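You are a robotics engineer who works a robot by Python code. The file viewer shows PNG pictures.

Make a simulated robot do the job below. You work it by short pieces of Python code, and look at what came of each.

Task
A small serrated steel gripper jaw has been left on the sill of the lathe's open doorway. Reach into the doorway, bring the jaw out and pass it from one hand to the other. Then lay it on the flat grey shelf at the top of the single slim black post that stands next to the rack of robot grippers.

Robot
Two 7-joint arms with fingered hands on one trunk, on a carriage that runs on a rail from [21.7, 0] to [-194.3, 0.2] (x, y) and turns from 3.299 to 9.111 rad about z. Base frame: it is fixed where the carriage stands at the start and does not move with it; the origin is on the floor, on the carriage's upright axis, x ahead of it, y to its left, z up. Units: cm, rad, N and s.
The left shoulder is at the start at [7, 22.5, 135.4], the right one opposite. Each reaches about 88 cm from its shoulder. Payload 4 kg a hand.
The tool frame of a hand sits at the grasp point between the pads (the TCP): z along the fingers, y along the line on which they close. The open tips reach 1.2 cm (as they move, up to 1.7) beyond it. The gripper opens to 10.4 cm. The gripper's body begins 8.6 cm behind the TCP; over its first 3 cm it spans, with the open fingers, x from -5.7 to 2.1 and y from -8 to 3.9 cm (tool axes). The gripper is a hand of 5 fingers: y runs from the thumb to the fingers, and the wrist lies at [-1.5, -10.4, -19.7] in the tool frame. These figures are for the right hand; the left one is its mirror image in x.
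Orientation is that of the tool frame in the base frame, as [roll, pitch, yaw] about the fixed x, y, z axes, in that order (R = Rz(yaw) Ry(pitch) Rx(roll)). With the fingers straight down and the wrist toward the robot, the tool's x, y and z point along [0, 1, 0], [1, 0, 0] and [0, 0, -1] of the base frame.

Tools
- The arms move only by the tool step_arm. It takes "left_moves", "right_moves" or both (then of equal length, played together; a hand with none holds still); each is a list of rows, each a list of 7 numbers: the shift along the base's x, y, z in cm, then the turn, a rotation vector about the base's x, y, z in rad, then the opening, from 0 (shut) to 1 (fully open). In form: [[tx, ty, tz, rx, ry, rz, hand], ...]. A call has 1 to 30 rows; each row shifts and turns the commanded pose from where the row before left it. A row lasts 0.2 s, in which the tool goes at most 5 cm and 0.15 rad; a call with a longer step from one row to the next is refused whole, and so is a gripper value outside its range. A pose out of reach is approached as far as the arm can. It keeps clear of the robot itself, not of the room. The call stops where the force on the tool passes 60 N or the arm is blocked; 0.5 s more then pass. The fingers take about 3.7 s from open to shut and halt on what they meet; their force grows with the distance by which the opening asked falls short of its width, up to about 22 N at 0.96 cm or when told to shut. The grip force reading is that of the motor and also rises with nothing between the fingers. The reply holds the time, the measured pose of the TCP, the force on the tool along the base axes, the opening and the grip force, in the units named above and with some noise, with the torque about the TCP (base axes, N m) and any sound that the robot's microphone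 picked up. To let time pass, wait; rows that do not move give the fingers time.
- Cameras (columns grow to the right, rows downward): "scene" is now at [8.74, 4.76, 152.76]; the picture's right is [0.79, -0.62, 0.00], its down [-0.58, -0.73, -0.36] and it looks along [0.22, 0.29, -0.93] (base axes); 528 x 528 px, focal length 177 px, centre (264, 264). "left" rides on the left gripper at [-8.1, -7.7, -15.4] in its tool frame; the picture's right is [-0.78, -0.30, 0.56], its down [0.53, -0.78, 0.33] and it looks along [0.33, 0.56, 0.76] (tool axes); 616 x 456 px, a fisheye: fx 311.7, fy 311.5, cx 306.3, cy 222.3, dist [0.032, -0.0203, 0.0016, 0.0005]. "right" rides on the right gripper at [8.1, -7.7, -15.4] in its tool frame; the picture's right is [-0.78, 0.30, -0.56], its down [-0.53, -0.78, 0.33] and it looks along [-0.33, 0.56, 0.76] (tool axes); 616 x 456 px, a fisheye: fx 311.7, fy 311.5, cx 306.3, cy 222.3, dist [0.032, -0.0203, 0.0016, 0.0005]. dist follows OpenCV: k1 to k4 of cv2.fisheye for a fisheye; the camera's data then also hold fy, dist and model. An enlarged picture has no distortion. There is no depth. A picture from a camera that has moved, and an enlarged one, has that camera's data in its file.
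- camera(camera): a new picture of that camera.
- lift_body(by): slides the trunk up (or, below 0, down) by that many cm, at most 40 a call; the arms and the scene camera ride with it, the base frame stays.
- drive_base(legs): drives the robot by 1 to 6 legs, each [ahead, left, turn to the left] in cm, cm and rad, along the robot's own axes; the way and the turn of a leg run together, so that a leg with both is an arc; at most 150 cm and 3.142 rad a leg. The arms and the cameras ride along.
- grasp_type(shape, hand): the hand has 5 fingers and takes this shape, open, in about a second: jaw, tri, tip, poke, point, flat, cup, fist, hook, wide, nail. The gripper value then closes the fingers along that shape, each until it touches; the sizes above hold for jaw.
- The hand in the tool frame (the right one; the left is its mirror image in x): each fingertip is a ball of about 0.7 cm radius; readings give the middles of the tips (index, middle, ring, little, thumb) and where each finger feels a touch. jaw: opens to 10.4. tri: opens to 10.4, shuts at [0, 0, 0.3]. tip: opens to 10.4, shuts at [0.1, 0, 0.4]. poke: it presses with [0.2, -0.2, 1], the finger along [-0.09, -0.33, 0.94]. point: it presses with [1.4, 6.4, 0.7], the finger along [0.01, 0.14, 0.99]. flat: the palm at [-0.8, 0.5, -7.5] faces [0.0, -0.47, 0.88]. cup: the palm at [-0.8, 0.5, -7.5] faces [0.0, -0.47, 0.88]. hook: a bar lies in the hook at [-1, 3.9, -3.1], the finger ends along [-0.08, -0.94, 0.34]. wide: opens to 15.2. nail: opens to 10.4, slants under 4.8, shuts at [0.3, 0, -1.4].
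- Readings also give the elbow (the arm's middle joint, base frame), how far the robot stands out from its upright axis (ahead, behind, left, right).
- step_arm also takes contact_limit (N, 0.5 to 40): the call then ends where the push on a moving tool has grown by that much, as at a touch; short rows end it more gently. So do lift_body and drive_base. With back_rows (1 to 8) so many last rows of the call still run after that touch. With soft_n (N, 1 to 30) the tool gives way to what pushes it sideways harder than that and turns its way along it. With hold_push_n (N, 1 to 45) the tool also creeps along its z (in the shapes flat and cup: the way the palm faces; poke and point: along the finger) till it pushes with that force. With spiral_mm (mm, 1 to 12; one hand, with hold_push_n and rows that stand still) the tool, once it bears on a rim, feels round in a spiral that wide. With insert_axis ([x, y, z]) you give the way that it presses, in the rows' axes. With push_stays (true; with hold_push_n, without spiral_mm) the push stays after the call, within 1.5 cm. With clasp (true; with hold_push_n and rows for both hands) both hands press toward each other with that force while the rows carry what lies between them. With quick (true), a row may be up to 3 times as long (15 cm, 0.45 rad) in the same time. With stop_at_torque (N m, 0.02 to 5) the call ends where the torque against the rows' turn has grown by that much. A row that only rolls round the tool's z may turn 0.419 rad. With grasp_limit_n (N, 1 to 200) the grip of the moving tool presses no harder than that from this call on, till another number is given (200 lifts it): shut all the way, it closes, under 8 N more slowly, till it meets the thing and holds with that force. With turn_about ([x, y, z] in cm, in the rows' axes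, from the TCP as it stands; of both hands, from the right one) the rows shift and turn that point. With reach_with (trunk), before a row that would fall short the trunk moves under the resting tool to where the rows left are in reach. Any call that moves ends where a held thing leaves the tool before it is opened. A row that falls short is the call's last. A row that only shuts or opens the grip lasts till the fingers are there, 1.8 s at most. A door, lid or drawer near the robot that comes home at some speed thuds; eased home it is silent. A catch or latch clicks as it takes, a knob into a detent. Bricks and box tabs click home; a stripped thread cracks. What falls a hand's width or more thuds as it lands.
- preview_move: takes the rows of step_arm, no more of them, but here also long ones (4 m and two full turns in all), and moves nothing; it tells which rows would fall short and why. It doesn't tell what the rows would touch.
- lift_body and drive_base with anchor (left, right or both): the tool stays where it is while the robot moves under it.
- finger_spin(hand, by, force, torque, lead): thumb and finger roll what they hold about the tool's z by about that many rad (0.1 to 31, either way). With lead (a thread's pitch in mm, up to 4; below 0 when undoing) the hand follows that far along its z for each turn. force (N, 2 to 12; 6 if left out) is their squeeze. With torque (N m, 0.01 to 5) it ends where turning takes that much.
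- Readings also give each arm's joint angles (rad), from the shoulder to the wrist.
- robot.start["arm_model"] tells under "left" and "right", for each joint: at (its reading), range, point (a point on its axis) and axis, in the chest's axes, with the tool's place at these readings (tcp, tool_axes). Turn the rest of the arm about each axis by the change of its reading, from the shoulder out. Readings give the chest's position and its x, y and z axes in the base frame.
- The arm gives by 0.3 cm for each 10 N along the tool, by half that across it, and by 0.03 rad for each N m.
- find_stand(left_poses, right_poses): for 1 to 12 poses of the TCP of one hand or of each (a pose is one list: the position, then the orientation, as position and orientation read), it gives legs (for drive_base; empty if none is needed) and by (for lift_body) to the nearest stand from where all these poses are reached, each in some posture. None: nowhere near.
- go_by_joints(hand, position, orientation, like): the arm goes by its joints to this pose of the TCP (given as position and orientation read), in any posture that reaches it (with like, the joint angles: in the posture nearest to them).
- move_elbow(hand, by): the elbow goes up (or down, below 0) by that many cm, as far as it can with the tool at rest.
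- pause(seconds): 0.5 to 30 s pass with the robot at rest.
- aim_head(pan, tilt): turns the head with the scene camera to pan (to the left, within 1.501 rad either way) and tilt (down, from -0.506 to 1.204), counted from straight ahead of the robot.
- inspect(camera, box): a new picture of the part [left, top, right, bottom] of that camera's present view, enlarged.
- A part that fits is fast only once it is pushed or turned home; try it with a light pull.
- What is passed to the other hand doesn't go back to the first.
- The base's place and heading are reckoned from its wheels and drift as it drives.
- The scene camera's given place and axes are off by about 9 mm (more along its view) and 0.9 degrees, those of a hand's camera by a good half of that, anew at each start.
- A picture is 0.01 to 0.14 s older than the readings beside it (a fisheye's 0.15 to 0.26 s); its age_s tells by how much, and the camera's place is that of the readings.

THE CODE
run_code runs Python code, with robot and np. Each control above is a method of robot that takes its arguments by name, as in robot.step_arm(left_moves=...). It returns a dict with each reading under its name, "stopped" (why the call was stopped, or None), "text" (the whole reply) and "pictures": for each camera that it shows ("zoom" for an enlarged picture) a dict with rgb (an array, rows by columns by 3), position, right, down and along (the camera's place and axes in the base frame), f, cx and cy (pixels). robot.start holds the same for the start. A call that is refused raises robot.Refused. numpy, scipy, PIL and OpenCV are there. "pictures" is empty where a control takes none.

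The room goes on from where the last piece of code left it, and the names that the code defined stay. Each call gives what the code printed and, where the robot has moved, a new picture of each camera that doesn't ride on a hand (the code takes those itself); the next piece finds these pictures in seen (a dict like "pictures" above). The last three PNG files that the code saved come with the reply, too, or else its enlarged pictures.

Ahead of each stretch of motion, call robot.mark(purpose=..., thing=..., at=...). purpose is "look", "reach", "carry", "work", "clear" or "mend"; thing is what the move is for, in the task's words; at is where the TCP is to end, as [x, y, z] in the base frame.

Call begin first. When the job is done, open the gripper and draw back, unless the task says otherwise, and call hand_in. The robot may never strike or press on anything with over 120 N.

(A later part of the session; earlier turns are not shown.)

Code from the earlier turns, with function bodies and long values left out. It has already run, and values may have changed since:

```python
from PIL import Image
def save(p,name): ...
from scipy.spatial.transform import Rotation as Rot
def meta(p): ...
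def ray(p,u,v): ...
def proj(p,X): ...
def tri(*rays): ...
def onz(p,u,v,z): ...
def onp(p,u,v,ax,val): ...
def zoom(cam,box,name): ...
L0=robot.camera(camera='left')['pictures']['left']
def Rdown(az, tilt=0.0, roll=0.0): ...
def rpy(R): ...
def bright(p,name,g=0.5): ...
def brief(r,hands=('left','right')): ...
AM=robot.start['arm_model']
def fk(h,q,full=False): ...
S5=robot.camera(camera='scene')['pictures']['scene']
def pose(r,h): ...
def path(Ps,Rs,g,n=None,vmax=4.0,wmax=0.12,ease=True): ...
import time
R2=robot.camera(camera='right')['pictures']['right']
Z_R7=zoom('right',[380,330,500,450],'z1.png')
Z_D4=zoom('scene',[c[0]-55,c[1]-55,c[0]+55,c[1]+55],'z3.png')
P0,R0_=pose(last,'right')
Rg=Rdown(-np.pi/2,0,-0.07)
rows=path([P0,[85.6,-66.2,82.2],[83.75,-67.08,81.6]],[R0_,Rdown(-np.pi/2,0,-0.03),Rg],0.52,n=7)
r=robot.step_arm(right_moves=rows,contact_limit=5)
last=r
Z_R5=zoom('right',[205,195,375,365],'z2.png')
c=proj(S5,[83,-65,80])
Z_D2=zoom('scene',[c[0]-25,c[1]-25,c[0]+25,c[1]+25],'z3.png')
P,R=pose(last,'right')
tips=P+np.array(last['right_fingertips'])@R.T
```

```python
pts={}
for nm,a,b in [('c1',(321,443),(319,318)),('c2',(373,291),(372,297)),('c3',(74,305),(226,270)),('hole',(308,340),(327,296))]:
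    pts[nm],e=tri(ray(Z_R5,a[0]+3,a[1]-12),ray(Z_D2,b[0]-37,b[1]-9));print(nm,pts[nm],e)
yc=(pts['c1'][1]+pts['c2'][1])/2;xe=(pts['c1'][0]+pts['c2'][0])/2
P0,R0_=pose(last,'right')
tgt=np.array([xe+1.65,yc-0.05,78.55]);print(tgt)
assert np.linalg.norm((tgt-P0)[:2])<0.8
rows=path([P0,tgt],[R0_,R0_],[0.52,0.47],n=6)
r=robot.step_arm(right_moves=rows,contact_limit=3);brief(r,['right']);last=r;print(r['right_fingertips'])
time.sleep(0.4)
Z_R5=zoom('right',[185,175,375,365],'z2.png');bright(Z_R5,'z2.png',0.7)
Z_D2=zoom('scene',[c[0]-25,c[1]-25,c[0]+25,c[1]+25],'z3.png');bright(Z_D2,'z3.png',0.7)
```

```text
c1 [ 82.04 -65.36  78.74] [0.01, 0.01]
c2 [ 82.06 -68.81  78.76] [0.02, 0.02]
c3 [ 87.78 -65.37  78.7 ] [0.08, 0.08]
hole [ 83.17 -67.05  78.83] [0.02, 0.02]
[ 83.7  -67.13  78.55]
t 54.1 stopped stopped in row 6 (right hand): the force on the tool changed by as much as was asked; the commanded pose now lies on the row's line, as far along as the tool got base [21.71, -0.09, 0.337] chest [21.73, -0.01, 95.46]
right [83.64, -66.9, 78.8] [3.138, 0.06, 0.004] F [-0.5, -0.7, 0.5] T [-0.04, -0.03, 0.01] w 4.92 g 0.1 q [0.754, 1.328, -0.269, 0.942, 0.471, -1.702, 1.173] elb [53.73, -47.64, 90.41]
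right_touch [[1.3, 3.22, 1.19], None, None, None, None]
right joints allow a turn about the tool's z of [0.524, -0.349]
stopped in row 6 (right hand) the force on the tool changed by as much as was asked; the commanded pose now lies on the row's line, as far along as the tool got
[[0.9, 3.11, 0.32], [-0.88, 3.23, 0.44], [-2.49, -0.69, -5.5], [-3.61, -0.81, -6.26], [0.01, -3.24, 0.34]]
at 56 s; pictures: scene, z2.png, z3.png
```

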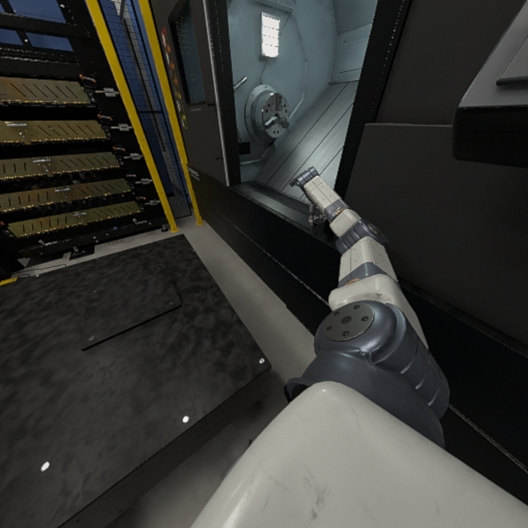

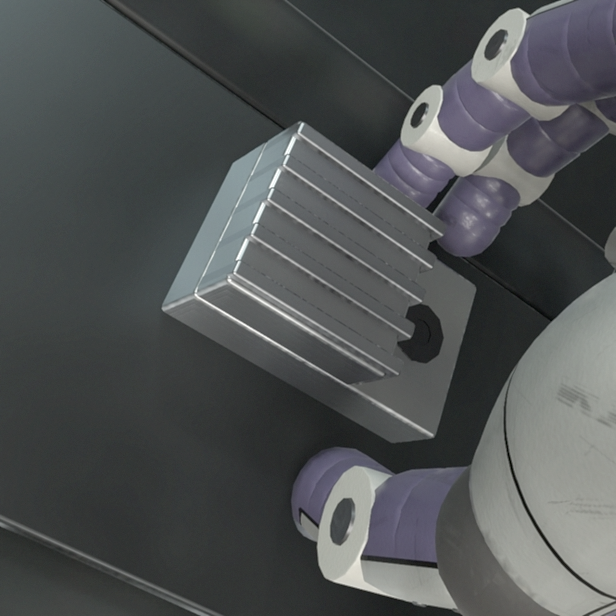

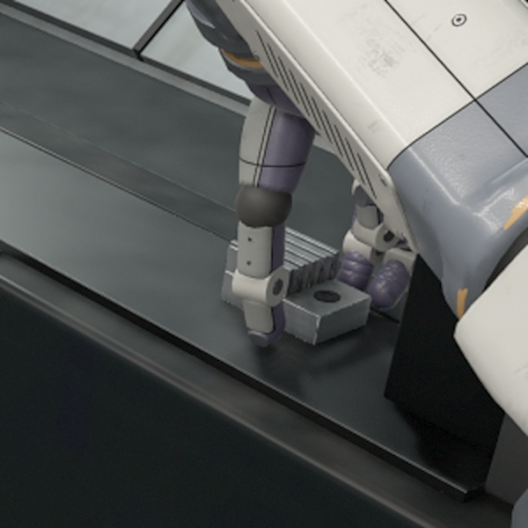

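```python
robot.mark(purpose='reach',thing='serrated steel gripper jaw',at=[83.64,-67.05,78.82])
r=robot.step_arm(right_moves=[[0,-0.12,0.02,0,0,0,0.38],[0,0,0,0,0,0,0],[0,0,0,0,0,0,0]]);brief(r,['right']);last=r;print(r['right_fingertips'])
time.sleep(0.3)
Z_R5=zoom('right',[185,175,375,365],'z2.png');bright(Z_R5,'z2.png',0.7)
Z_D2=zoom('scene',[c[0]-25,c[1]-25,c[0]+25,c[1]+25],'z3.png');bright(Z_D2,'z3.png',0.7)
```

```text
t 58.4 stopped None base [21.71, -0.09, 0.337] chest [21.72, -0.0, 95.46]
right [83.67, -67.14, 78.86] [-3.141, 0.066, 0.004] F [-0.5, 0.5, 0.5] T [-0.03, -0.02, 0.02] w 3.02 g 22.2 q [0.77, 1.323, -0.274, 0.929, 0.461, -1.703, 1.161] elb [53.72, -47.62, 90.61]
left_mean force [-0.16, -0.16, -0.03]
right_mean force [-0.35, -0.25, 1.35]
right_touch [[0.97, 1.95, 0.45], [-0.84, 1.68, 0.38], None, None, [0.11, -1.59, 0.22]]
right joints allow a turn about the tool's z of [0.524, -0.349]
[[0.77, 2.31, 0.33], [-0.84, 2.25, 0.32], [-2.52, -0.74, -6.23], [-3.61, -0.74, -6.76], [0.08, -2.1, 0.18]]
at 60 s; pictures: scene, z2.png, z3.png
```

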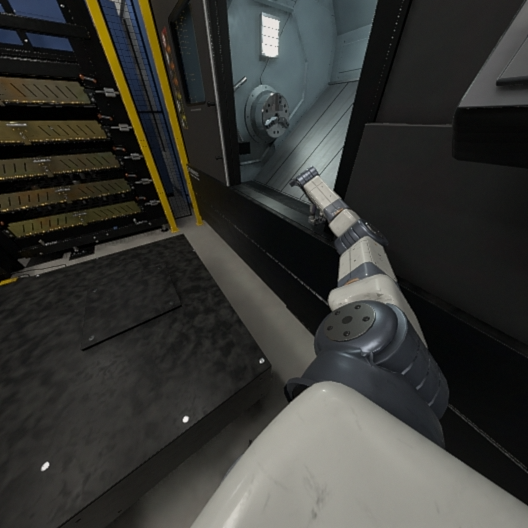

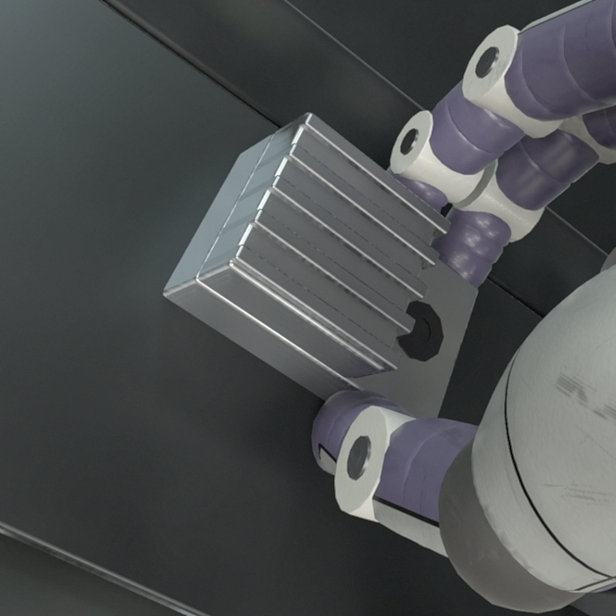

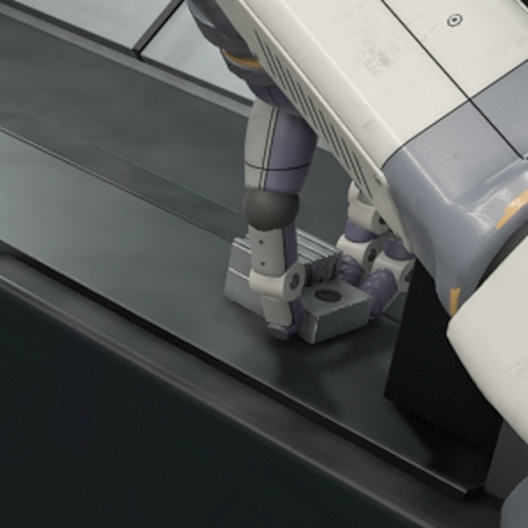

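```python
robot.mark(purpose='carry',thing='serrated steel gripper jaw',at=[84.7,-66.2,82.2])
r=robot.step_arm(right_moves=[[0.05,0,0.5,0,0,0,0],[0.2,0.1,0.9,0,0,0,0],[0.35,0.3,1.1,0,0,0,0],[0.4,0.5,0.9,0,0,0,0]]);brief(r,['right']);last=r;print(r['right_fingertips'])
r=robot.pause(seconds=1.0);brief(r,['right']);last=r;print(r['right_fingertips'])
Z_R5=zoom('right',[185,175,375,365],'z2.png');bright(Z_R5,'z2.png',0.7)
Z_D2=zoom('scene',[c[0]-25,c[1]-30,c[0]+25,c[1]+20],'z3.png');bright(Z_D2,'z3.png',0.7)
```

```text
t 61.9 stopped None base [21.71, -0.09, 0.337] chest [21.77, -0.04, 95.46]
right [84.7, -66.23, 82.18] [-3.14, 0.072, 0.002] F [0.0, 0.1, -2.8] T [0.03, 0.05, 0.02] w 2.95 g 21.6 q [0.991, 1.267, -0.333, 0.878, 0.326, -1.765, 1.077] elb [56.05, -46.13, 90.86]
right_touch [[0.91, 1.81, 0.33], [-0.93, 1.86, 0.42], None, None, [-0.05, -1.61, 0.21]]
right joints allow a turn about the tool's z of [0.524, -1.571]
[[0.91, 2.28, 0.34], [-0.84, 2.25, 0.32], [-2.49, -0.37, -6.51], [-3.71, -0.62, -6.99], [0.03, -2.05, 0.14]]
t 63.2 stopped None base [21.71, -0.09, 0.337] chest [21.76, -0.05, 95.46]
right [84.7, -66.25, 82.19] [-3.14, 0.07, 0.002] F [-0.1, -0.6, -2.4] T [-0.01, 0.05, 0.02] w 2.95 g 21.8 q [0.991, 1.267, -0.333, 0.878, 0.326, -1.765, 1.077] elb [56.05, -46.13, 90.86]
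left_mean force [-0.14, -0.11, -0.02]
right_mean force [0.13, -0.16, -2.42]
right_touch [[0.92, 1.79, 0.27], [-1.01, 1.8, 0.4], None, None, [0.01, -1.56, 0.15]]
[[0.91, 2.28, 0.34], [-0.84, 2.25, 0.32], [-2.49, -0.37, -6.51], [-3.71, -0.62, -6.99], [0.03, -2.05, 0.14]]
at 65 s; pictures: scene, z2.png, z3.png
```

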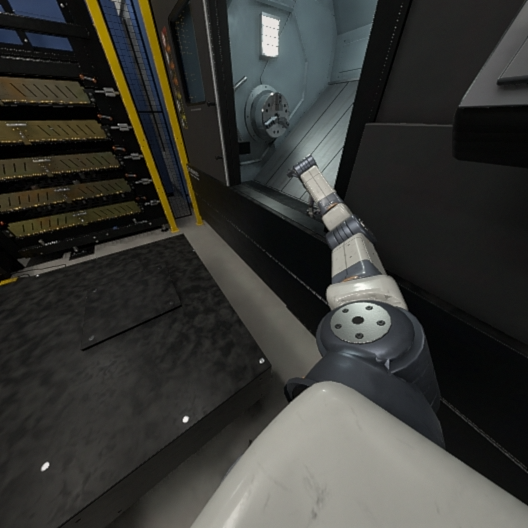

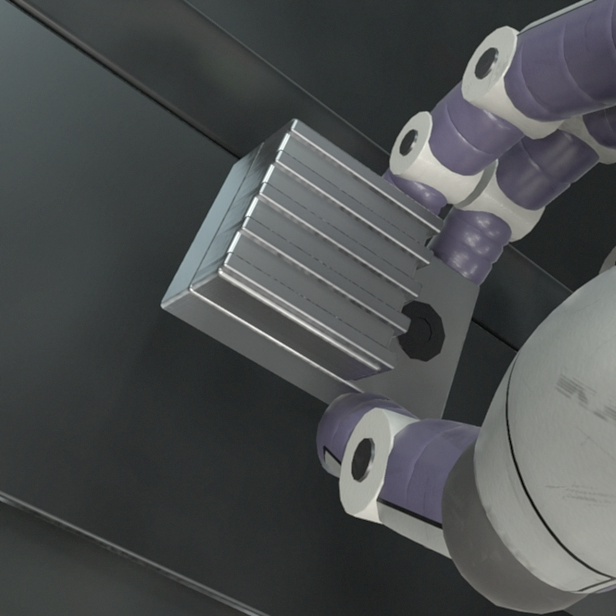

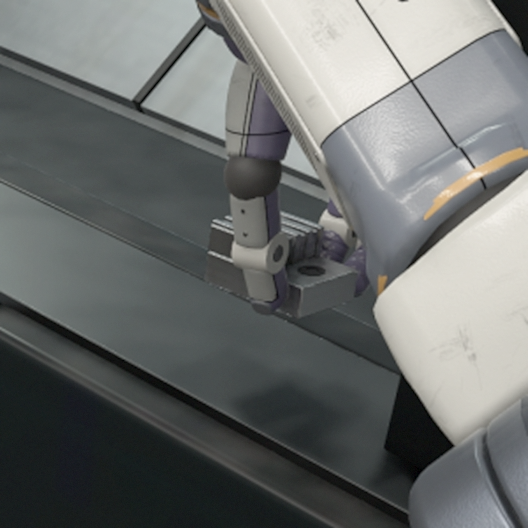

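```python
PR,RR=pose(last,'right');PL,RL=pose(last,'left')
az,tl,half=0.1,0.75,np.radians(37)
RRh=Rdown(az,tl,half);RLh=Rdown(az,tl,-half)
PRh=np.array([82,1,85.])
PLh=PRh+RRh@np.array([3.1,0.1,-0.6]);PLpre=PLh-6*RLh[:,2]
print(RRh,RLh,PLpre)
rr=path([PR,[85.3,-54,84.5],[84.5,-28,86],PRh],[RR,Rdown(-1.5,0.08,-0.03),Rdown(-0.75,0.4,0.3),RRh],0,n=30)
rl=path([PL,PLpre],[RL,RLh],[1,0.54],n=30)
for i,row in enumerate(rl): row[6]=float(max(0.54,1-0.46*(i+1)/20))
print(np.abs(np.linalg.norm(np.array(rr)[:,:3],axis=1)).max(),np.linalg.norm(np.array(rr)[:,3:6],axis=1).max())
pv=robot.preview_move(right_moves=rr,left_moves=rl)['text'];print(pv)
if pv.startswith('every row is in reach'):
    robot.mark(purpose='carry',thing='serrated steel gripper jaw',at=PRh.tolist())
    r=robot.step_arm(right_moves=rr,left_moves=rl);brief(r);last=r;print(r['right_fingertips'],r['left_fingertips'])
    robot.mark(purpose='look',thing='serrated steel gripper jaw',at=PRh.tolist())
    r=robot.aim_head(pan=-0.25,tilt=0.6);last=r
    Z_R5=zoom('right',[185,175,375,365],'z1.png');bright(Z_R5,'z1.png',0.8)
    L4=robot.camera(camera='left')['pictures']['left']
    cc=proj(L4,PLh);Z_L5=zoom('left',[cc[0]-110,cc[1]-90,cc[0]+110,cc[1]+130],'z2.png')
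    S6=robot.camera(camera='scene')['pictures']['scene'];c=proj(S6,PLh)
    Z_E1=zoom('scene',[c[0]-35,c[1]-35,c[0]+35,c[1]+35],'z3.png')
```

```text
[[-0.49  0.73  0.48]
 [ 0.75  0.07  0.65]
 [ 0.44  0.68 -0.58]] [[ 0.33  0.73  0.6 ]
 [ 0.84  0.07 -0.54]
 [-0.44  0.68 -0.58]] [76.66  6.22 90.29]
2.672703872025796 0.10161744325690891
every row is in reach
left fingertips at the last pose, as now bent (base frame): [[81.1, 6.5, 94.2], [73.9, 9.5, 92.4], [73.7, 11.3, 92.0], [73.7, 12.6, 91.8], [72.5, 5.7, 86.2]]
right fingertips at the last pose, as now bent (base frame): [[83.3, 2.0, 86.8], [84.2, 0.7, 85.9], [79.7, -5.2, 87.4], [79.9, -6.4, 87.0], [80.5, 1.0, 83.4]]
t 73.5 stopped None base [21.71, -0.09, 0.337] chest [21.8, -0.0, 95.53]
left [76.68, 6.12, 90.35] [2.274, 0.453, 1.195] F [-0.8, -0.2, 0.6] T [0.01, -0.02, -0.01] w 5.67 g 0.0 q [1.272, 0.456, -1.309, 2.065, 0.101, -0.86, 1.662] elb [45.06, 46.13, 86.92]
right [81.96, 0.75, 84.68] [2.275, -0.457, 2.149] F [0.9, -0.6, -2.4] T [-0.02, -0.02, -0.01] w 2.88 g 21.6 q [0.473, 1.038, -0.555, 2.286, 0.044, -0.735, 1.527] elb [54.56, -43.13, 80.48]
right_touch [[0.9, 1.69, 0.26], [-0.92, 1.64, 0.39], None, None, [0.04, -1.68, 0.17]]
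left joints allow a turn about the tool's z of [5.76, -2.094]
right joints allow a turn about the tool's z of [1.396, -5.411]
[[0.85, 2.23, 0.29], [-0.93, 2.06, 0.3], [-2.49, -0.37, -6.51], [-3.71, -0.62, -6.99], [0.05, -2.22, 0.19]] [[-0.03, 3.45, 0.37], [0.76, -0.51, -4.63], [2.55, -0.64, -5.47], [3.55, -0.76, -6.28], [0.01, -3.58, 0.29]]
at 75 s; pictures: scene, z1.png, z2.png, z3.png
```

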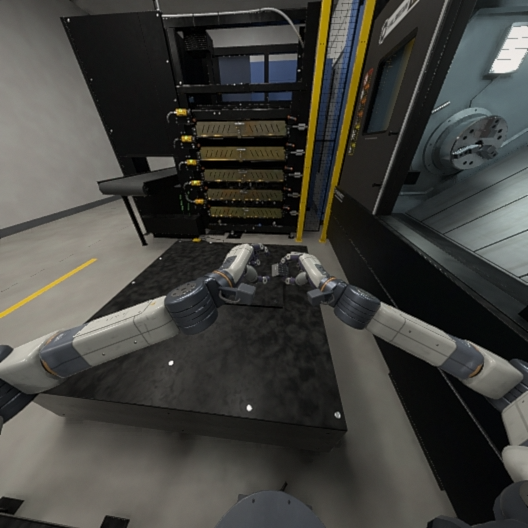

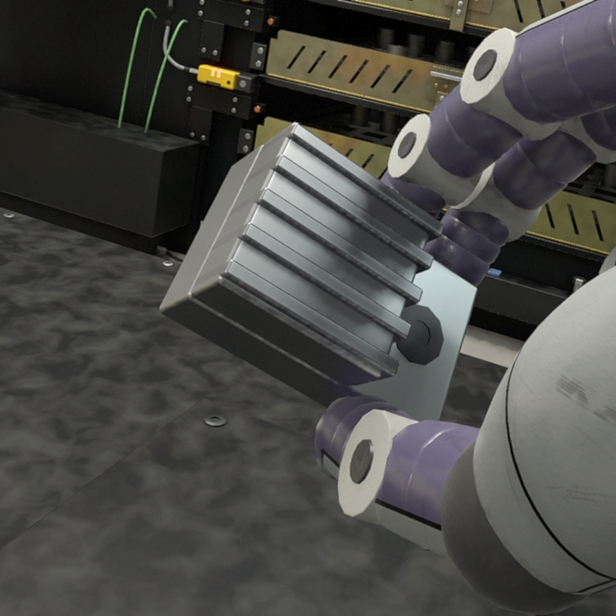

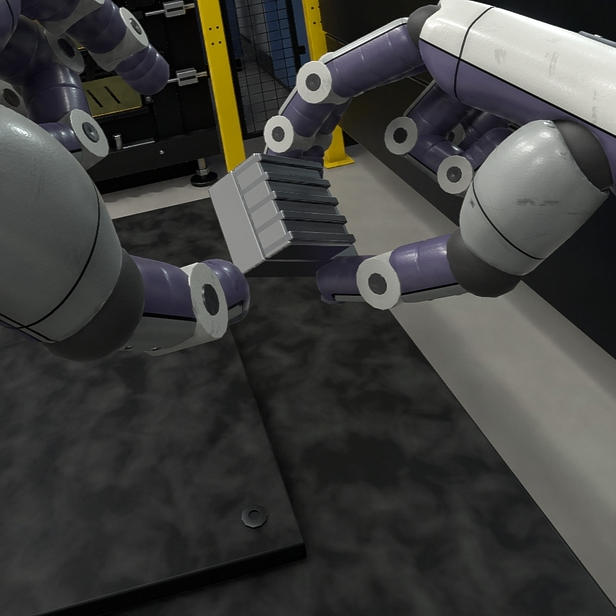

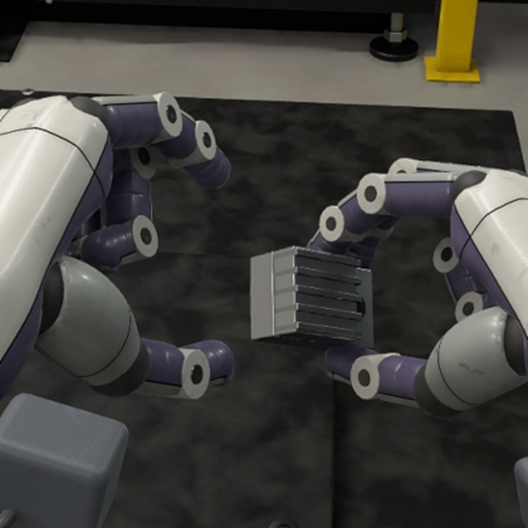

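```python
from scipy.optimize import least_squares
M=dict(b3=(0,-1.7,0),b4=(0,1.7,0),c3=(0,-1.7,-1.35),c4=(0,1.7,-1.35),t=(0,1.65,-2.72),c2=(-5.72,1.7,-1.35),c1=(-5.72,-1.7,-1.35),b1=(-5.72,-1.7,0),b2=(-5.72,1.7,0),hole=(-4.6,0,-1.35))
M={k:np.array(v) for k,v in M.items()}
def fit(obs,P,R,x0):
    def res(x):
        Ro=R@Rot.from_rotvec(x[3:]).as_matrix();Po=P+R@x[:3]
        return np.concatenate([proj(p,Po+Ro@M[k])+off-np.array(uv) for p,off,d in obs for k,uv in d.items()])
    s=least_squares(res,x0);return s.x,s.fun
PR,RR=pose(last,'right');PL,RL=pose(last,'left')
x,f=fit([(Z_R5,np.array([-3,11]),dict(b3=(160,309),c3=(189,294),c4=(263,146),t=(295,123),c2=(478,290),hole=(417,334)))],PR,RR,[4.1,0,1.3,0,0,0])
print(x,f)
Ro=RR@Rot.from_rotvec(x[3:]).as_matrix();Po=PR+RR@x[:3]
for k in ['b3','c3','c4','t']: print(k,proj(Z_L5,Po+Ro@M[k]),proj(Z_E1,Po+Ro@M[k]))
tl_=PL+np.array(last['left_fingertips'])@RL.T;tr_=PR+np.array(last['right_fingertips'])@RR.T
print('Lidx',proj(Z_L5,tl_[0]),proj(Z_E1,tl_[0]),'Lth',proj(Z_L5,tl_[4]),proj(Z_E1,tl_[4]),'Rth',proj(Z_L5,tr_[4]),proj(Z_E1,tr_[4]),Z_L5['f'],Z_E1['f'])
```

```text
[ 4.24 -0.09  0.86  0.    0.01  0.01] [ 0.54  0.51 -0.38 -0.14 -0.07 -0.09  0.31 -0.24  0.22 -0.09 -0.64  0.05]
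b3 [254.4  287.49] [230.7  324.32]
c3 [282.88 269.14] [252.61 319.72]
c4 [245.2  173.02] [251.47 235.94]
t [272.85 153.07] [274.27 230.71]
Lidx [153.31  70.99] [187.99 153.64] Lth [229.74 300.51] [187.88 340.  ] Rth [352.49 285.41] [319.02 341.58] 693.2 1334.6
at 75 s; pictures: none, as the robot has not moved
```

```python
PLh=PR+RR@np.array([3.08,-0.03,-0.8])
rl=path([PL,PLh],[RL,RLh],[0.54,0.5],n=8)
robot.mark(purpose='reach',thing='serrated steel gripper jaw',at=PLh.tolist())
r=robot.step_arm(left_moves=rl,contact_limit=3);brief(r);last=r;print(r['right_fingertips'],r['left_fingertips'])
PR,RR=pose(last,'right');PL,RL=pose(last,'left');print(RR.T@(PL-PR))
time.sleep(0.3)
Z_R5=zoom('right',[185,175,375,365],'z1.png');bright(Z_R5,'z1.png',0.8)
Z_L5=zoom('left',[241,175,431,365],'z2.png')
Z_E1=zoom('scene',[c[0]-35,c[1]-25,c[0]+35,c[1]+45],'z3.png')
```

```text
t 77.8 stopped None base [21.71, -0.09, 0.337] chest [21.81, -0.09, 95.45]
left [80.13, 2.56, 86.6] [2.284, 0.456, 1.192] F [0.3, 0.1, -0.3] T [0.01, 0.0, 0.02] w 5.33 g 0.1 q [1.216, 0.321, -1.346, 1.899, 0.002, -0.805, 1.681] elb [47.37, 42.23, 84.5]
right [81.92, 0.79, 84.79] [2.276, -0.457, 2.148] F [0.2, -0.8, -2.2] T [-0.04, -0.02, 0.02] w 2.88 g 22.1 q [0.471, 1.04, -0.553, 2.288, 0.044, -0.737, 1.529] elb [54.33, -43.07, 80.13]
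right_touch [[0.92, 1.66, 0.31], [-0.95, 1.7, 0.42], None, None, [0.15, -1.68, 0.24]]
left joints allow a turn about the tool's z of [5.76, -2.269]
[[0.85, 2.23, 0.29], [-0.93, 2.06, 0.3], [-2.49, -0.37, -6.51], [-3.71, -0.62, -6.99], [0.04, -2.23, 0.34]] [[-0.02, 3.35, 0.39], [0.76, -0.51, -4.63], [2.54, -0.75, -5.51], [3.55, -0.76, -6.28], [-0.04, -3.3, 0.31]]
[ 3.01  0.06 -0.76]
at 78 s; pictures: scene, z1.png, z2.png, z3.png
```

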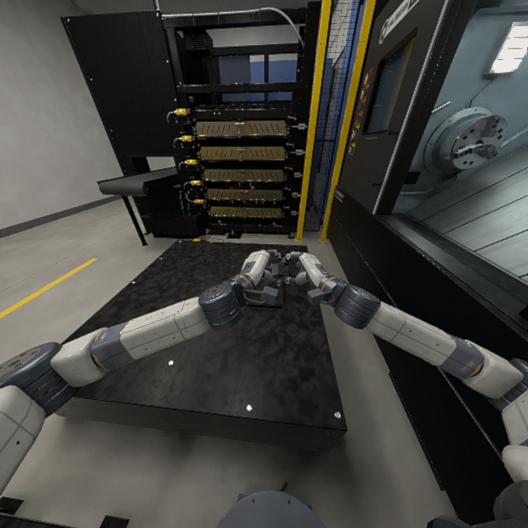

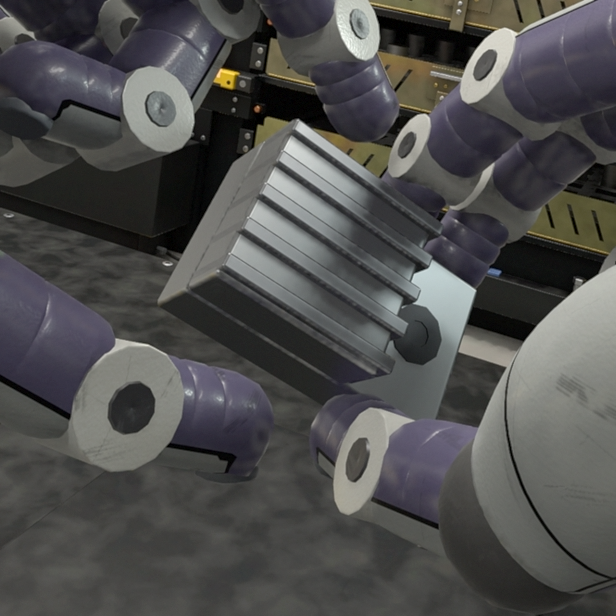

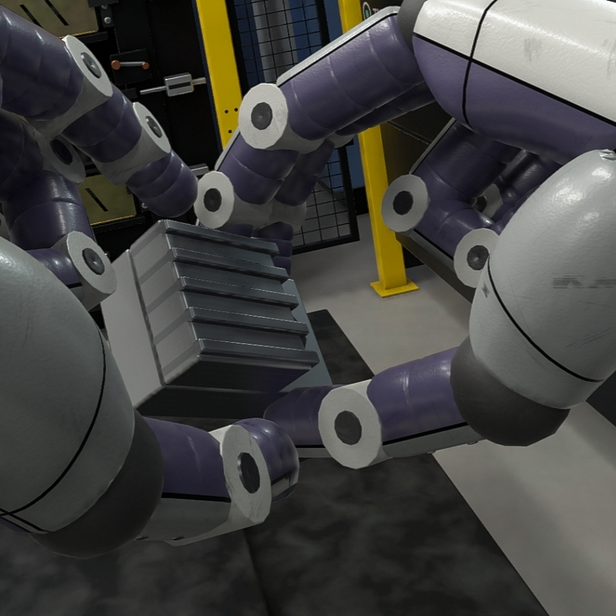

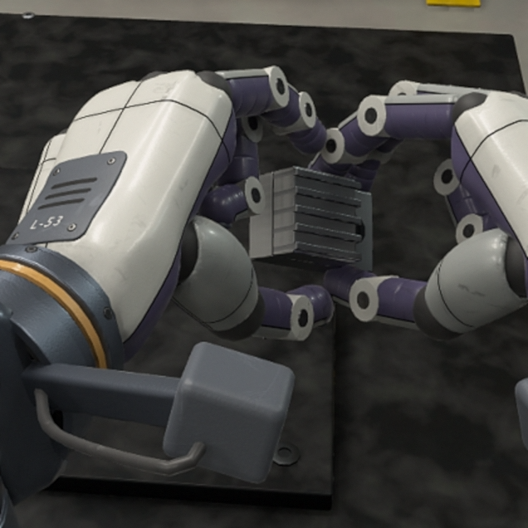

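```python
d=RR@np.array([0.03,-0.08,0])
r=robot.step_arm(left_moves=[[*map(float,d),0,0,0,0.38],[0,0,0,0,0,0,0],[0,0,0,0,0,0,0]]);brief(r);last=r;print(r['right_fingertips'],r['left_fingertips'])
PR,RR=pose(last,'right');PL,RL=pose(last,'left');print(RR.T@(PL-PR))
for t in r.get('left_touch',[]):
    if t: print(RR.T@(PL+RL@np.array(t)-PR))
time.sleep(0.3)
Z_R5=zoom('right',[185,175,375,365],'z1.png');bright(Z_R5,'z1.png',0.7)
Z_L5=zoom('left',[241,175,431,365],'z2.png');bright(Z_L5,'z2.png',0.7)
Z_E1=zoom('scene',[c[0]-20,c[1]-17,c[0]+25,c[1]+28],'z3.png');bright(Z_E1,'z3.png',0.7)
```

```text
t 79.5 stopped None base [21.71, -0.09, 0.337] chest [21.8, -0.09, 95.45]
left [80.06, 2.79, 86.44] [2.292, 0.462, 1.208] F [1.4, 2.0, -0.2] T [-0.09, 0.19, 0.14] w 3.28 g 21.8 q [1.213, 0.323, -1.344, 1.904, 0.002, -0.819, 1.684] elb [47.29, 42.16, 84.48]
right [81.88, 0.78, 84.88] [2.269, -0.459, 2.15] F [-0.9, -2.1, -2.6] T [0.11, -0.18, -0.1] w 2.79 g 22.3 q [0.464, 1.038, -0.548, 2.29, 0.031, -0.737, 1.534] elb [54.34, -42.93, 80.09]
left_mean force [0.81, 1.23, 0.09]
left_touch [[-0.8, 1.55, 0.41], None, None, None, [-0.19, -1.63, 0.28]]
right_mean force [-0.64, -1.18, -2.44]
right_touch [[0.85, 1.63, 0.35], [-0.86, 1.48, 0.24], None, None, [-0.01, -1.9, 0.25]]
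left joints allow a turn about the tool's z of [5.76, -2.269]
[[0.84, 2.13, 0.21], [-0.99, 1.89, 0.32], [-2.49, -0.37, -6.51], [-3.71, -0.62, -6.99], [0.16, -2.31, 0.31]] [[-0.89, 1.95, 0.39], [0.91, -0.41, -5.59], [2.57, -0.69, -6.23], [3.56, -0.69, -6.82], [-0.23, -2.15, 0.31]]
[ 3.09 -0.11 -0.46]
[ 2.47  1.45 -1.08]
[ 2.78 -1.74 -0.6 ]
at 80 s; pictures: scene, z1.png, z2.png, z3.png
```

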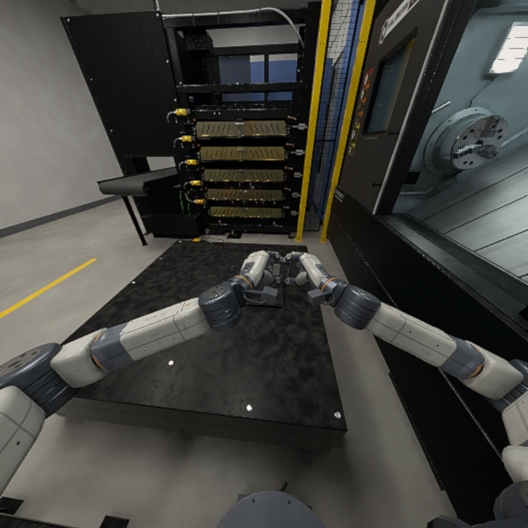

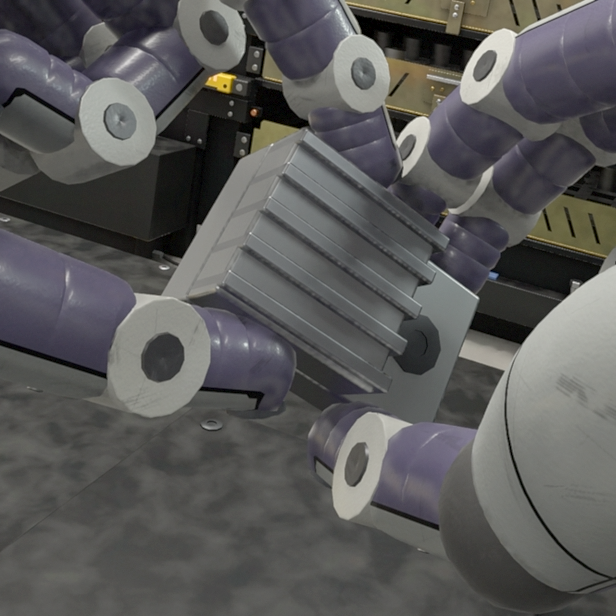

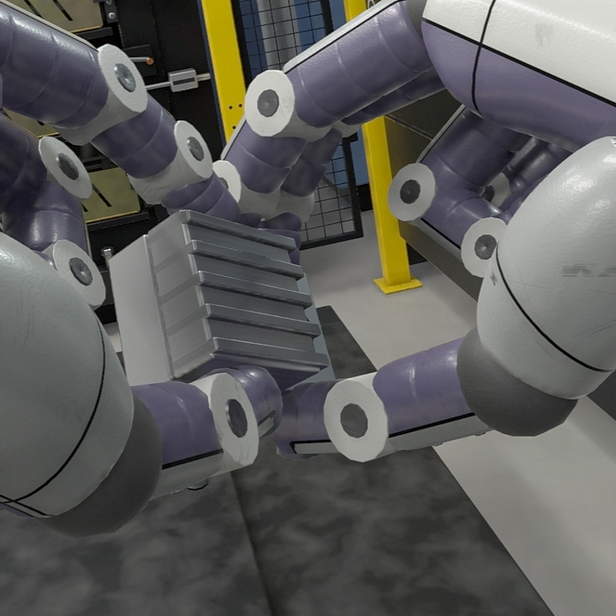

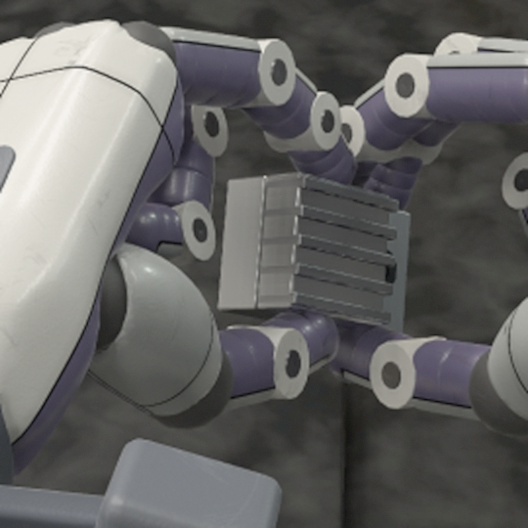

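```python
def show(r):
    PR,RR=pose(r,'right');PL,RL=pose(r,'left');print('rel',RR.T@(PL-PR),'TL',RL.T@np.array(r['left_ft_torque']),'FL',RL.T@np.array(r.get('left_mean force',r['left_contact_force'])))
    for h in ('left','right'):
        print(h,r[h+'_gripper_width'],r[h+'_grip_force'],[r[h+'_fingertips'][i] for i in (0,1,4)],r.get(h+'_touch'),r.get(h+'_mean force'))
    for t in r.get('left_touch',[]):
        if t: print(RR.T@(PL+RL@np.array(t)-PR))
    print(r['stopped'])
r=robot.step_arm(left_moves=[[0,0,0,0,0,0,0]]*3,grasp_limit_n=11);show(r);last=r
time.sleep(0.3)
Z_R5=zoom('right',[185,175,375,365],'z1.png');bright(Z_R5,'z1.png',0.7)
Z_L5=zoom('left',[241,175,431,365],'z2.png');bright(Z_L5,'z2.png',0.7)
```

```text
rel [ 3.09 -0.13 -0.85] TL [-0.   -0.02  0.12] FL [ 0.81  0.72 -0.03]
left 2.94 11.8 [[-0.04, 2.18, 0.33], [1.03, -0.32, -5.81], [-0.18, -2.32, 0.3]] [[-0.03, 1.64, 0.37], None, None, None, [-0.08, -1.65, 0.35]] [0.78, 0.74, 0.15]
right 2.8 22.3 [[0.81, 2.21, 0.29], [-0.88, 1.98, 0.46], [-0.11, -2.27, 0.28]] [[0.8, 1.56, 0.33], [-0.85, 1.62, 0.45], None, None, [-0.06, -1.87, 0.31]] [-0.71, -0.51, -2.71]
[ 2.71  1.5  -0.77]
[ 2.74 -1.79 -0.83]
None
at 81 s; pictures: scene, z1.png, z2.png
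```

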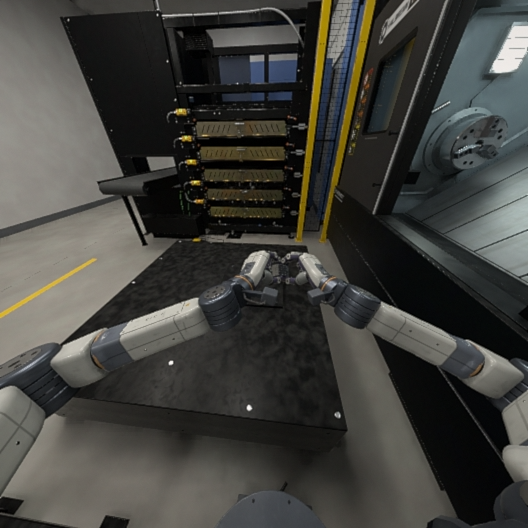

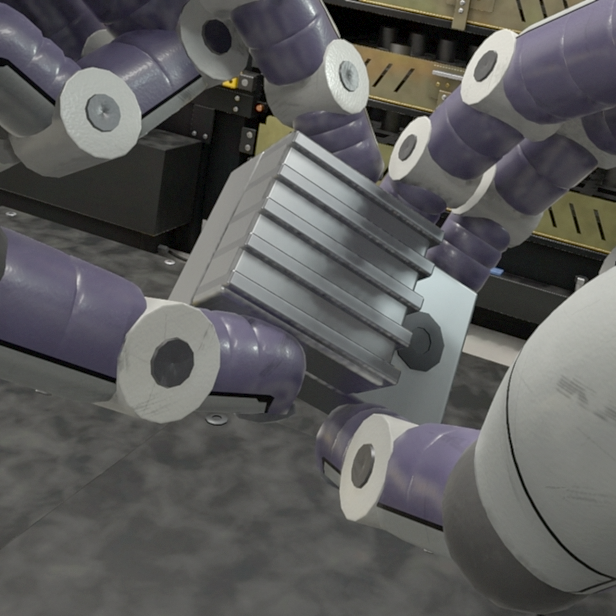

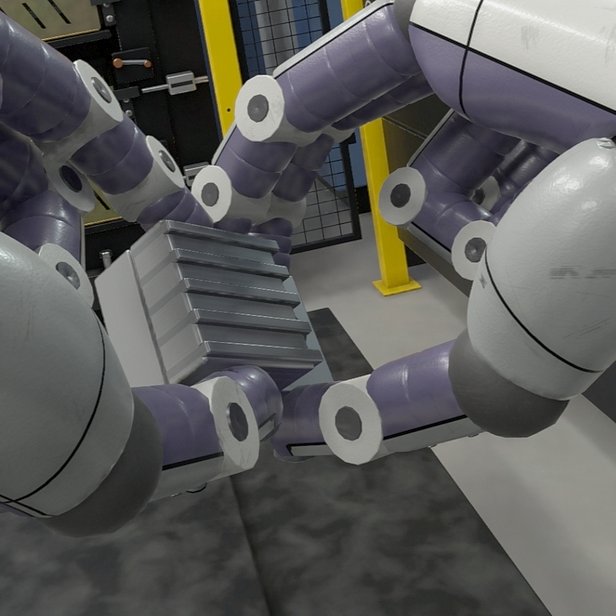

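```python
PR,RR=pose(last,'right')
robot.mark(purpose='clear',thing='serrated steel gripper jaw',at=PR.tolist())
r=robot.step_arm(right_moves=[[0,0,0,0,0,0,0.5],[0,0,0,0,0,0,0.5]]);show(r);last=r
time.sleep(0.3)
Z_R5=zoom('right',[185,175,375,365],'z1.png');bright(Z_R5,'z1.png',0.7)
Z_L5=zoom('left',[241,175,431,365],'z2.png');bright(Z_L5,'z2.png',0.7)
Z_E1=zoom('scene',[c[0]-20,c[1]-17,c[0]+25,c[1]+28],'z3.png');bright(Z_E1,'z3.png',0.7)
```

```text
rel [ 3.03 -0.08 -0.7 ] TL [ 0.02  0.03 -0.05] FL [0.04 0.31 0.17]
left 3.03 10.9 [[-0.04, 2.03, 0.28], [1.03, -0.32, -5.81], [-0.06, -2.38, 0.35]] [[0.01, 1.61, 0.46], None, None, None, [-0.03, -1.8, 0.34]] [0.34, -0.04, 0.09]
right 5.19 0.1 [[0.77, 3.31, 0.45], [-0.86, 3.3, 0.36], [0.01, -3.41, 0.3]] None [-0.37, -0.08, -0.69]
[ 2.59  1.53 -0.56]
[ 2.7  -1.88 -0.65]
None
at 82 s; pictures: scene, z1.png, z2.png, z3.png
```

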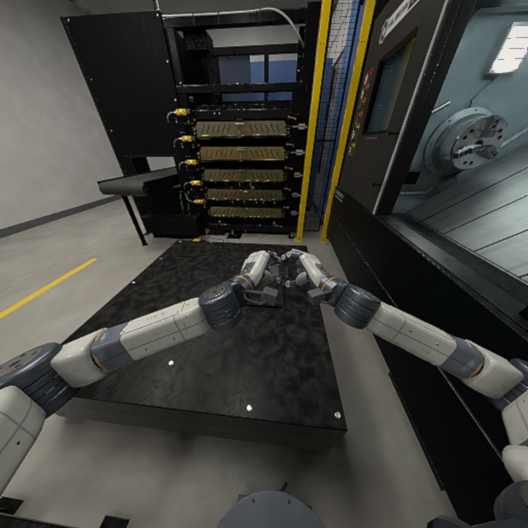

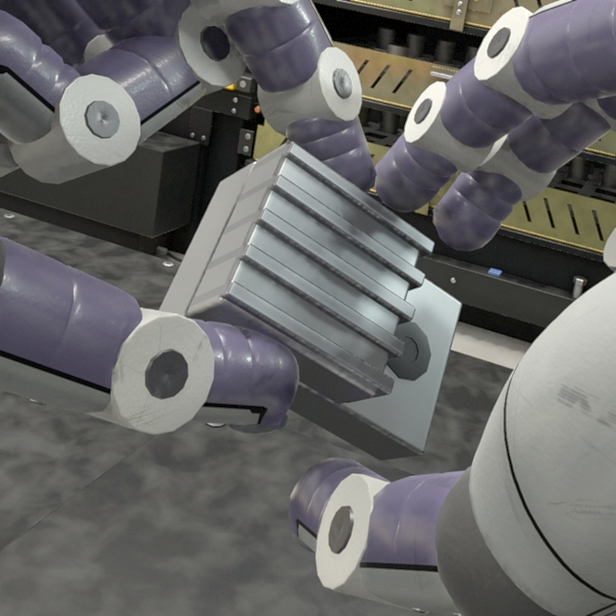

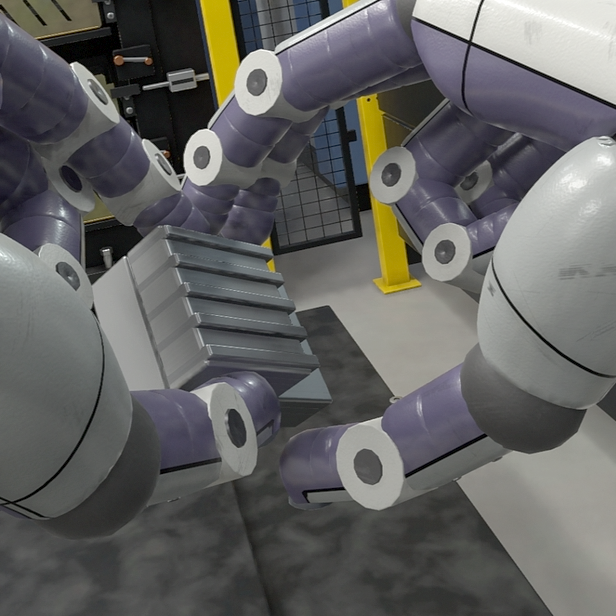

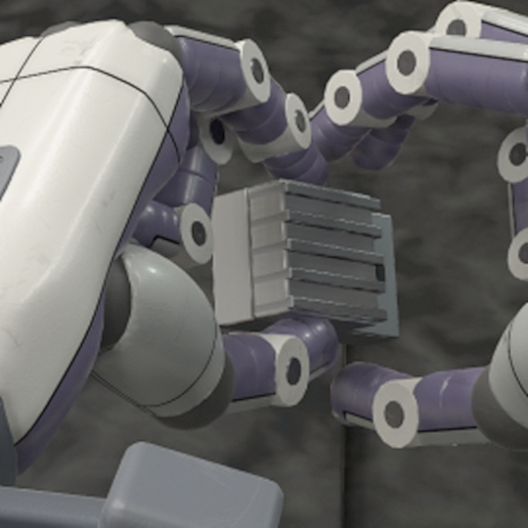

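```python
PR,RR=pose(last,'right')
def chest(r):
    h=r['robot x, y, heading'][2]
    return np.array(r['chest position'],float),Rot.from_rotvec([0,0,h]).as_matrix()
C,RC=chest(last)
def ik(h,Pc,Rc,q0,elb=None,w=0.05):
    lo,hi=np.array(AM[h]['range']).T
    def res(q):
        P,R,pt=fk(h,q,True)
        e=np.r_[P-Pc,20*Rot.from_matrix(R@Rc.T).as_rotvec()]
        return np.r_[e,w*(pt[3]-elb)] if elb is not None else np.r_[e,0.1*(q-q0)]
    s=least_squares(res,np.clip(q0,lo+0.06,hi-0.06),bounds=(lo+0.05,hi-0.05),max_nfev=30);return s.x,np.linalg.norm(s.fun[:6])
Pc=np.array([46,-22,-38.]);Rc=Rdown(0.9,0.0,0.0)
q,e=ik('right',Pc,Rc,np.array([0.1,0.2,0,2.0,-0.3,-1.2,1.0]),np.array([11,-28,-33.]))
print(q,e,C+RC@fk('right',q,True)[2][3],C+RC@Pc)
P1=PR+RR@np.array([-5,0,-7.])
rows=path([PR,PR+RR@np.array([-1.8,0,-3.5]),P1],[RR,RR,RR],0.5,n=5)
robot.mark(purpose='clear',thing='serrated steel gripper jaw',at=(C+RC@Pc).tolist())
r=robot.step_arm(right_moves=rows);show(r);last=r
if e<0.3 and r['stopped'] is None:
    r=robot.go_by_joints(hand='right',position=(C+RC@Pc).tolist(),orientation=rpy(RC@Rc),like=q.tolist());brief(r);last=r
time.sleep(0.3)
R4=robot.camera(camera='right')['pictures']['right'];bright(R4,'z1.png',0.7)
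Z_L5=zoom('left',[241,175,431,365],'z2.png');bright(Z_L5,'z2.png',0.7)
Image.fromarray((255*(L0['rgb'][306:456,456:616]/255.)**0.6).astype(np.uint8)).resize((640,600),Image.BICUBIC).save('z3.png')
```

```text
[ 0.1   0.16  0.16  1.99  0.7  -1.7  -0.81] 0.005341846574154516 [ 42.86 -22.67  62.32] [72.49 -5.64 57.45]
rel [ 7.98 -0.25  6.3 ] TL [0.07 0.01 0.  ] FL [ 0.27  0.17 -0.85]
left 3.02 10.5 [[-0.04, 2.03, 0.28], [1.03, -0.32, -5.81], [-0.06, -2.38, 0.35]] [[0.03, 1.53, 0.44], None, None, None, [-0.03, -1.86, 0.25]] None
right 5.2 0.1 [[0.77, 3.31, 0.45], [-0.86, 3.3, 0.36], [0.01, -3.41, 0.3]] None None
[7.55 1.28 6.46]
[ 7.74 -2.11  6.32]
None
t 87.3 stopped None base [21.71, -0.09, 0.337] chest [21.8, -0.08, 95.47]
left [80.02, 2.75, 86.41] [2.287, 0.459, 1.199] F [1.3, 0.8, 0.0] T [0.0, 0.01, -0.03] w 3.09 g 10.6 q [1.213, 0.321, -1.346, 1.901, 0.0, -0.812, 1.681] elb [47.24, 42.11, 84.37]
right [72.6, -5.64, 57.55] [-3.138, 0.002, 2.803] F [-0.3, 0.2, 0.6] T [-0.02, 0.02, -0.02] w 5.2 g 0.0 q [0.099, 0.199, 0.131, 1.991, 0.721, -1.674, -0.773] elb [42.9, -23.81, 62.33]
left_touch [[-0.1, 1.57, 0.28], None, None, None, [0.11, -1.79, 0.22]]
at 87 s; pictures: scene, z1.png, z2.png, z3.png
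```

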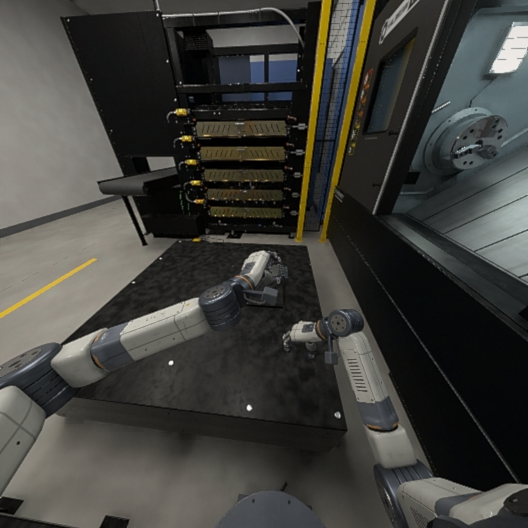

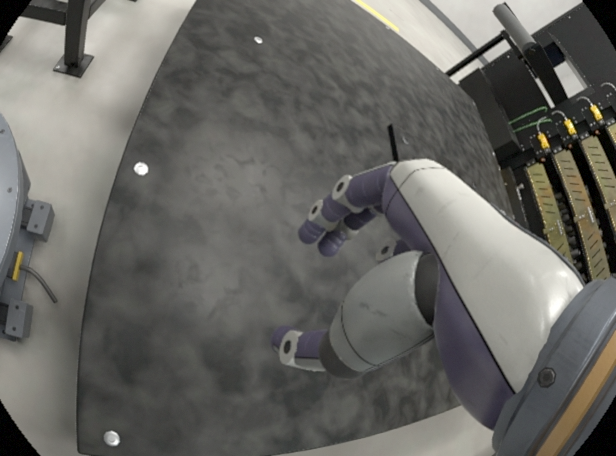

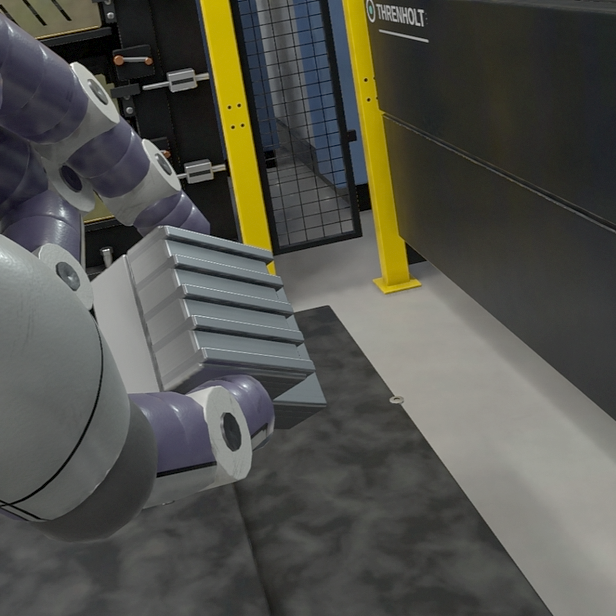

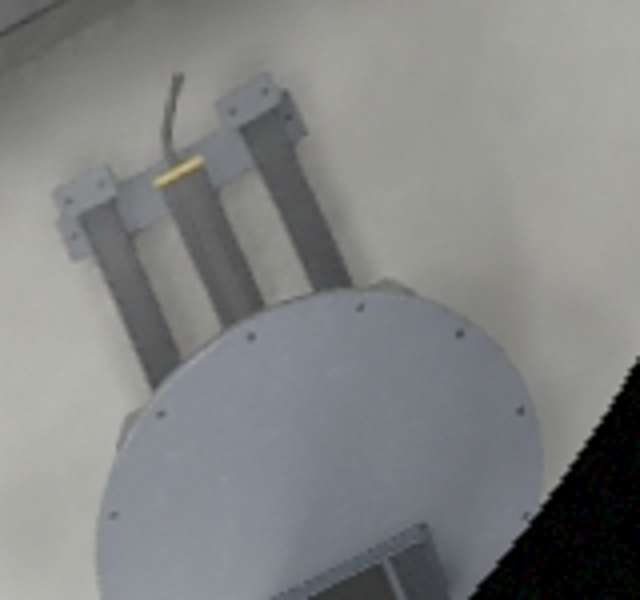

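```python
for z in (12,16,20):
    print(z,[onz(L0,456+u/4,306+v/4,z) for u,v in [(251,337),(360,308),(460,333),(521,411),(113,514),(425,523),(388,559),(310,598),(460,600)]])
PL,RL=pose(last,'left')
robot.mark(purpose='carry',thing='serrated steel gripper jaw',at=(PL+[0,0,40]).tolist())
r=robot.lift_body(by=40);brief(r);last=r
R4=robot.camera(camera='right')['pictures']['right'];bright(R4,'z1.png',0.7)
Z_L5=zoom('left',[241,175,431,365],'z2.png');bright(Z_L5,'z2.png',0.7)
```

```text
12 [array([18.12,  0.89, 12.  ]), array([ 14.85, -10.76,  12.  ]), array([  6.27, -19.46,  12.  ]), array([ -5.71, -22.52,  12.  ]), array([ 6.59, 21.34, 12.  ]), array([-11.5,  -8.9,  12. ]), array([-13.25,  -3.98,  12.  ]), array([-13.13,   5.09,  12.  ]), array([-22.64,  -9.82,  12.  ])]
16 [array([18.84,  0.86, 16.  ]), array([ 15.66, -10.46,  16.  ]), array([  7.32, -18.92,  16.  ]), array([ -4.33, -21.9 ,  16.  ]), array([ 7.63, 20.74, 16.  ]), array([-9.96, -8.66, 16.  ]), array([-11.66,  -3.87,  16.  ]), array([-11.54,   4.94,  16.  ]), array([-20.79,  -9.55,  16.  ])]
20 [array([19.55,  0.83, 20.  ]), array([ 16.47, -10.17,  20.  ]), array([  8.36, -18.38,  20.  ]), array([ -2.95, -21.28,  20.  ]), array([ 8.66, 20.14, 20.  ]), array([-8.42, -8.42, 20.  ]), array([-10.07,  -3.77,  20.  ]), array([-9.96,  4.79, 20.  ]), array([-18.93,  -9.29,  20.  ])]
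t 92.7 stopped None base [21.72, -0.09, 0.337] chest [21.8, -0.15, 135.48]
left [80.04, 2.68, 126.48] [2.286, 0.459, 1.195] F [-0.4, -0.5, -3.2] T [-0.02, 0.05, 0.0] w 3.04 g 10.9 q [1.215, 0.323, -1.349, 1.902, -0.005, -0.812, 1.688] elb [47.43, 42.4, 124.35]
right [72.53, -5.66, 97.33] [-3.138, 0.0, 2.81] F [0.7, -0.6, -1.0] T [-0.05, 0.01, 0.04] w 5.2 g 0.0 q [0.098, 0.197, 0.133, 1.988, 0.721, -1.674, -0.782] elb [43.12, -23.9, 102.82]
left_touch [[-0.01, 1.59, 0.34], None, None, None, [0.13, -1.83, 0.31]]
at 93 s; pictures: scene, z1.png, z2.png
```

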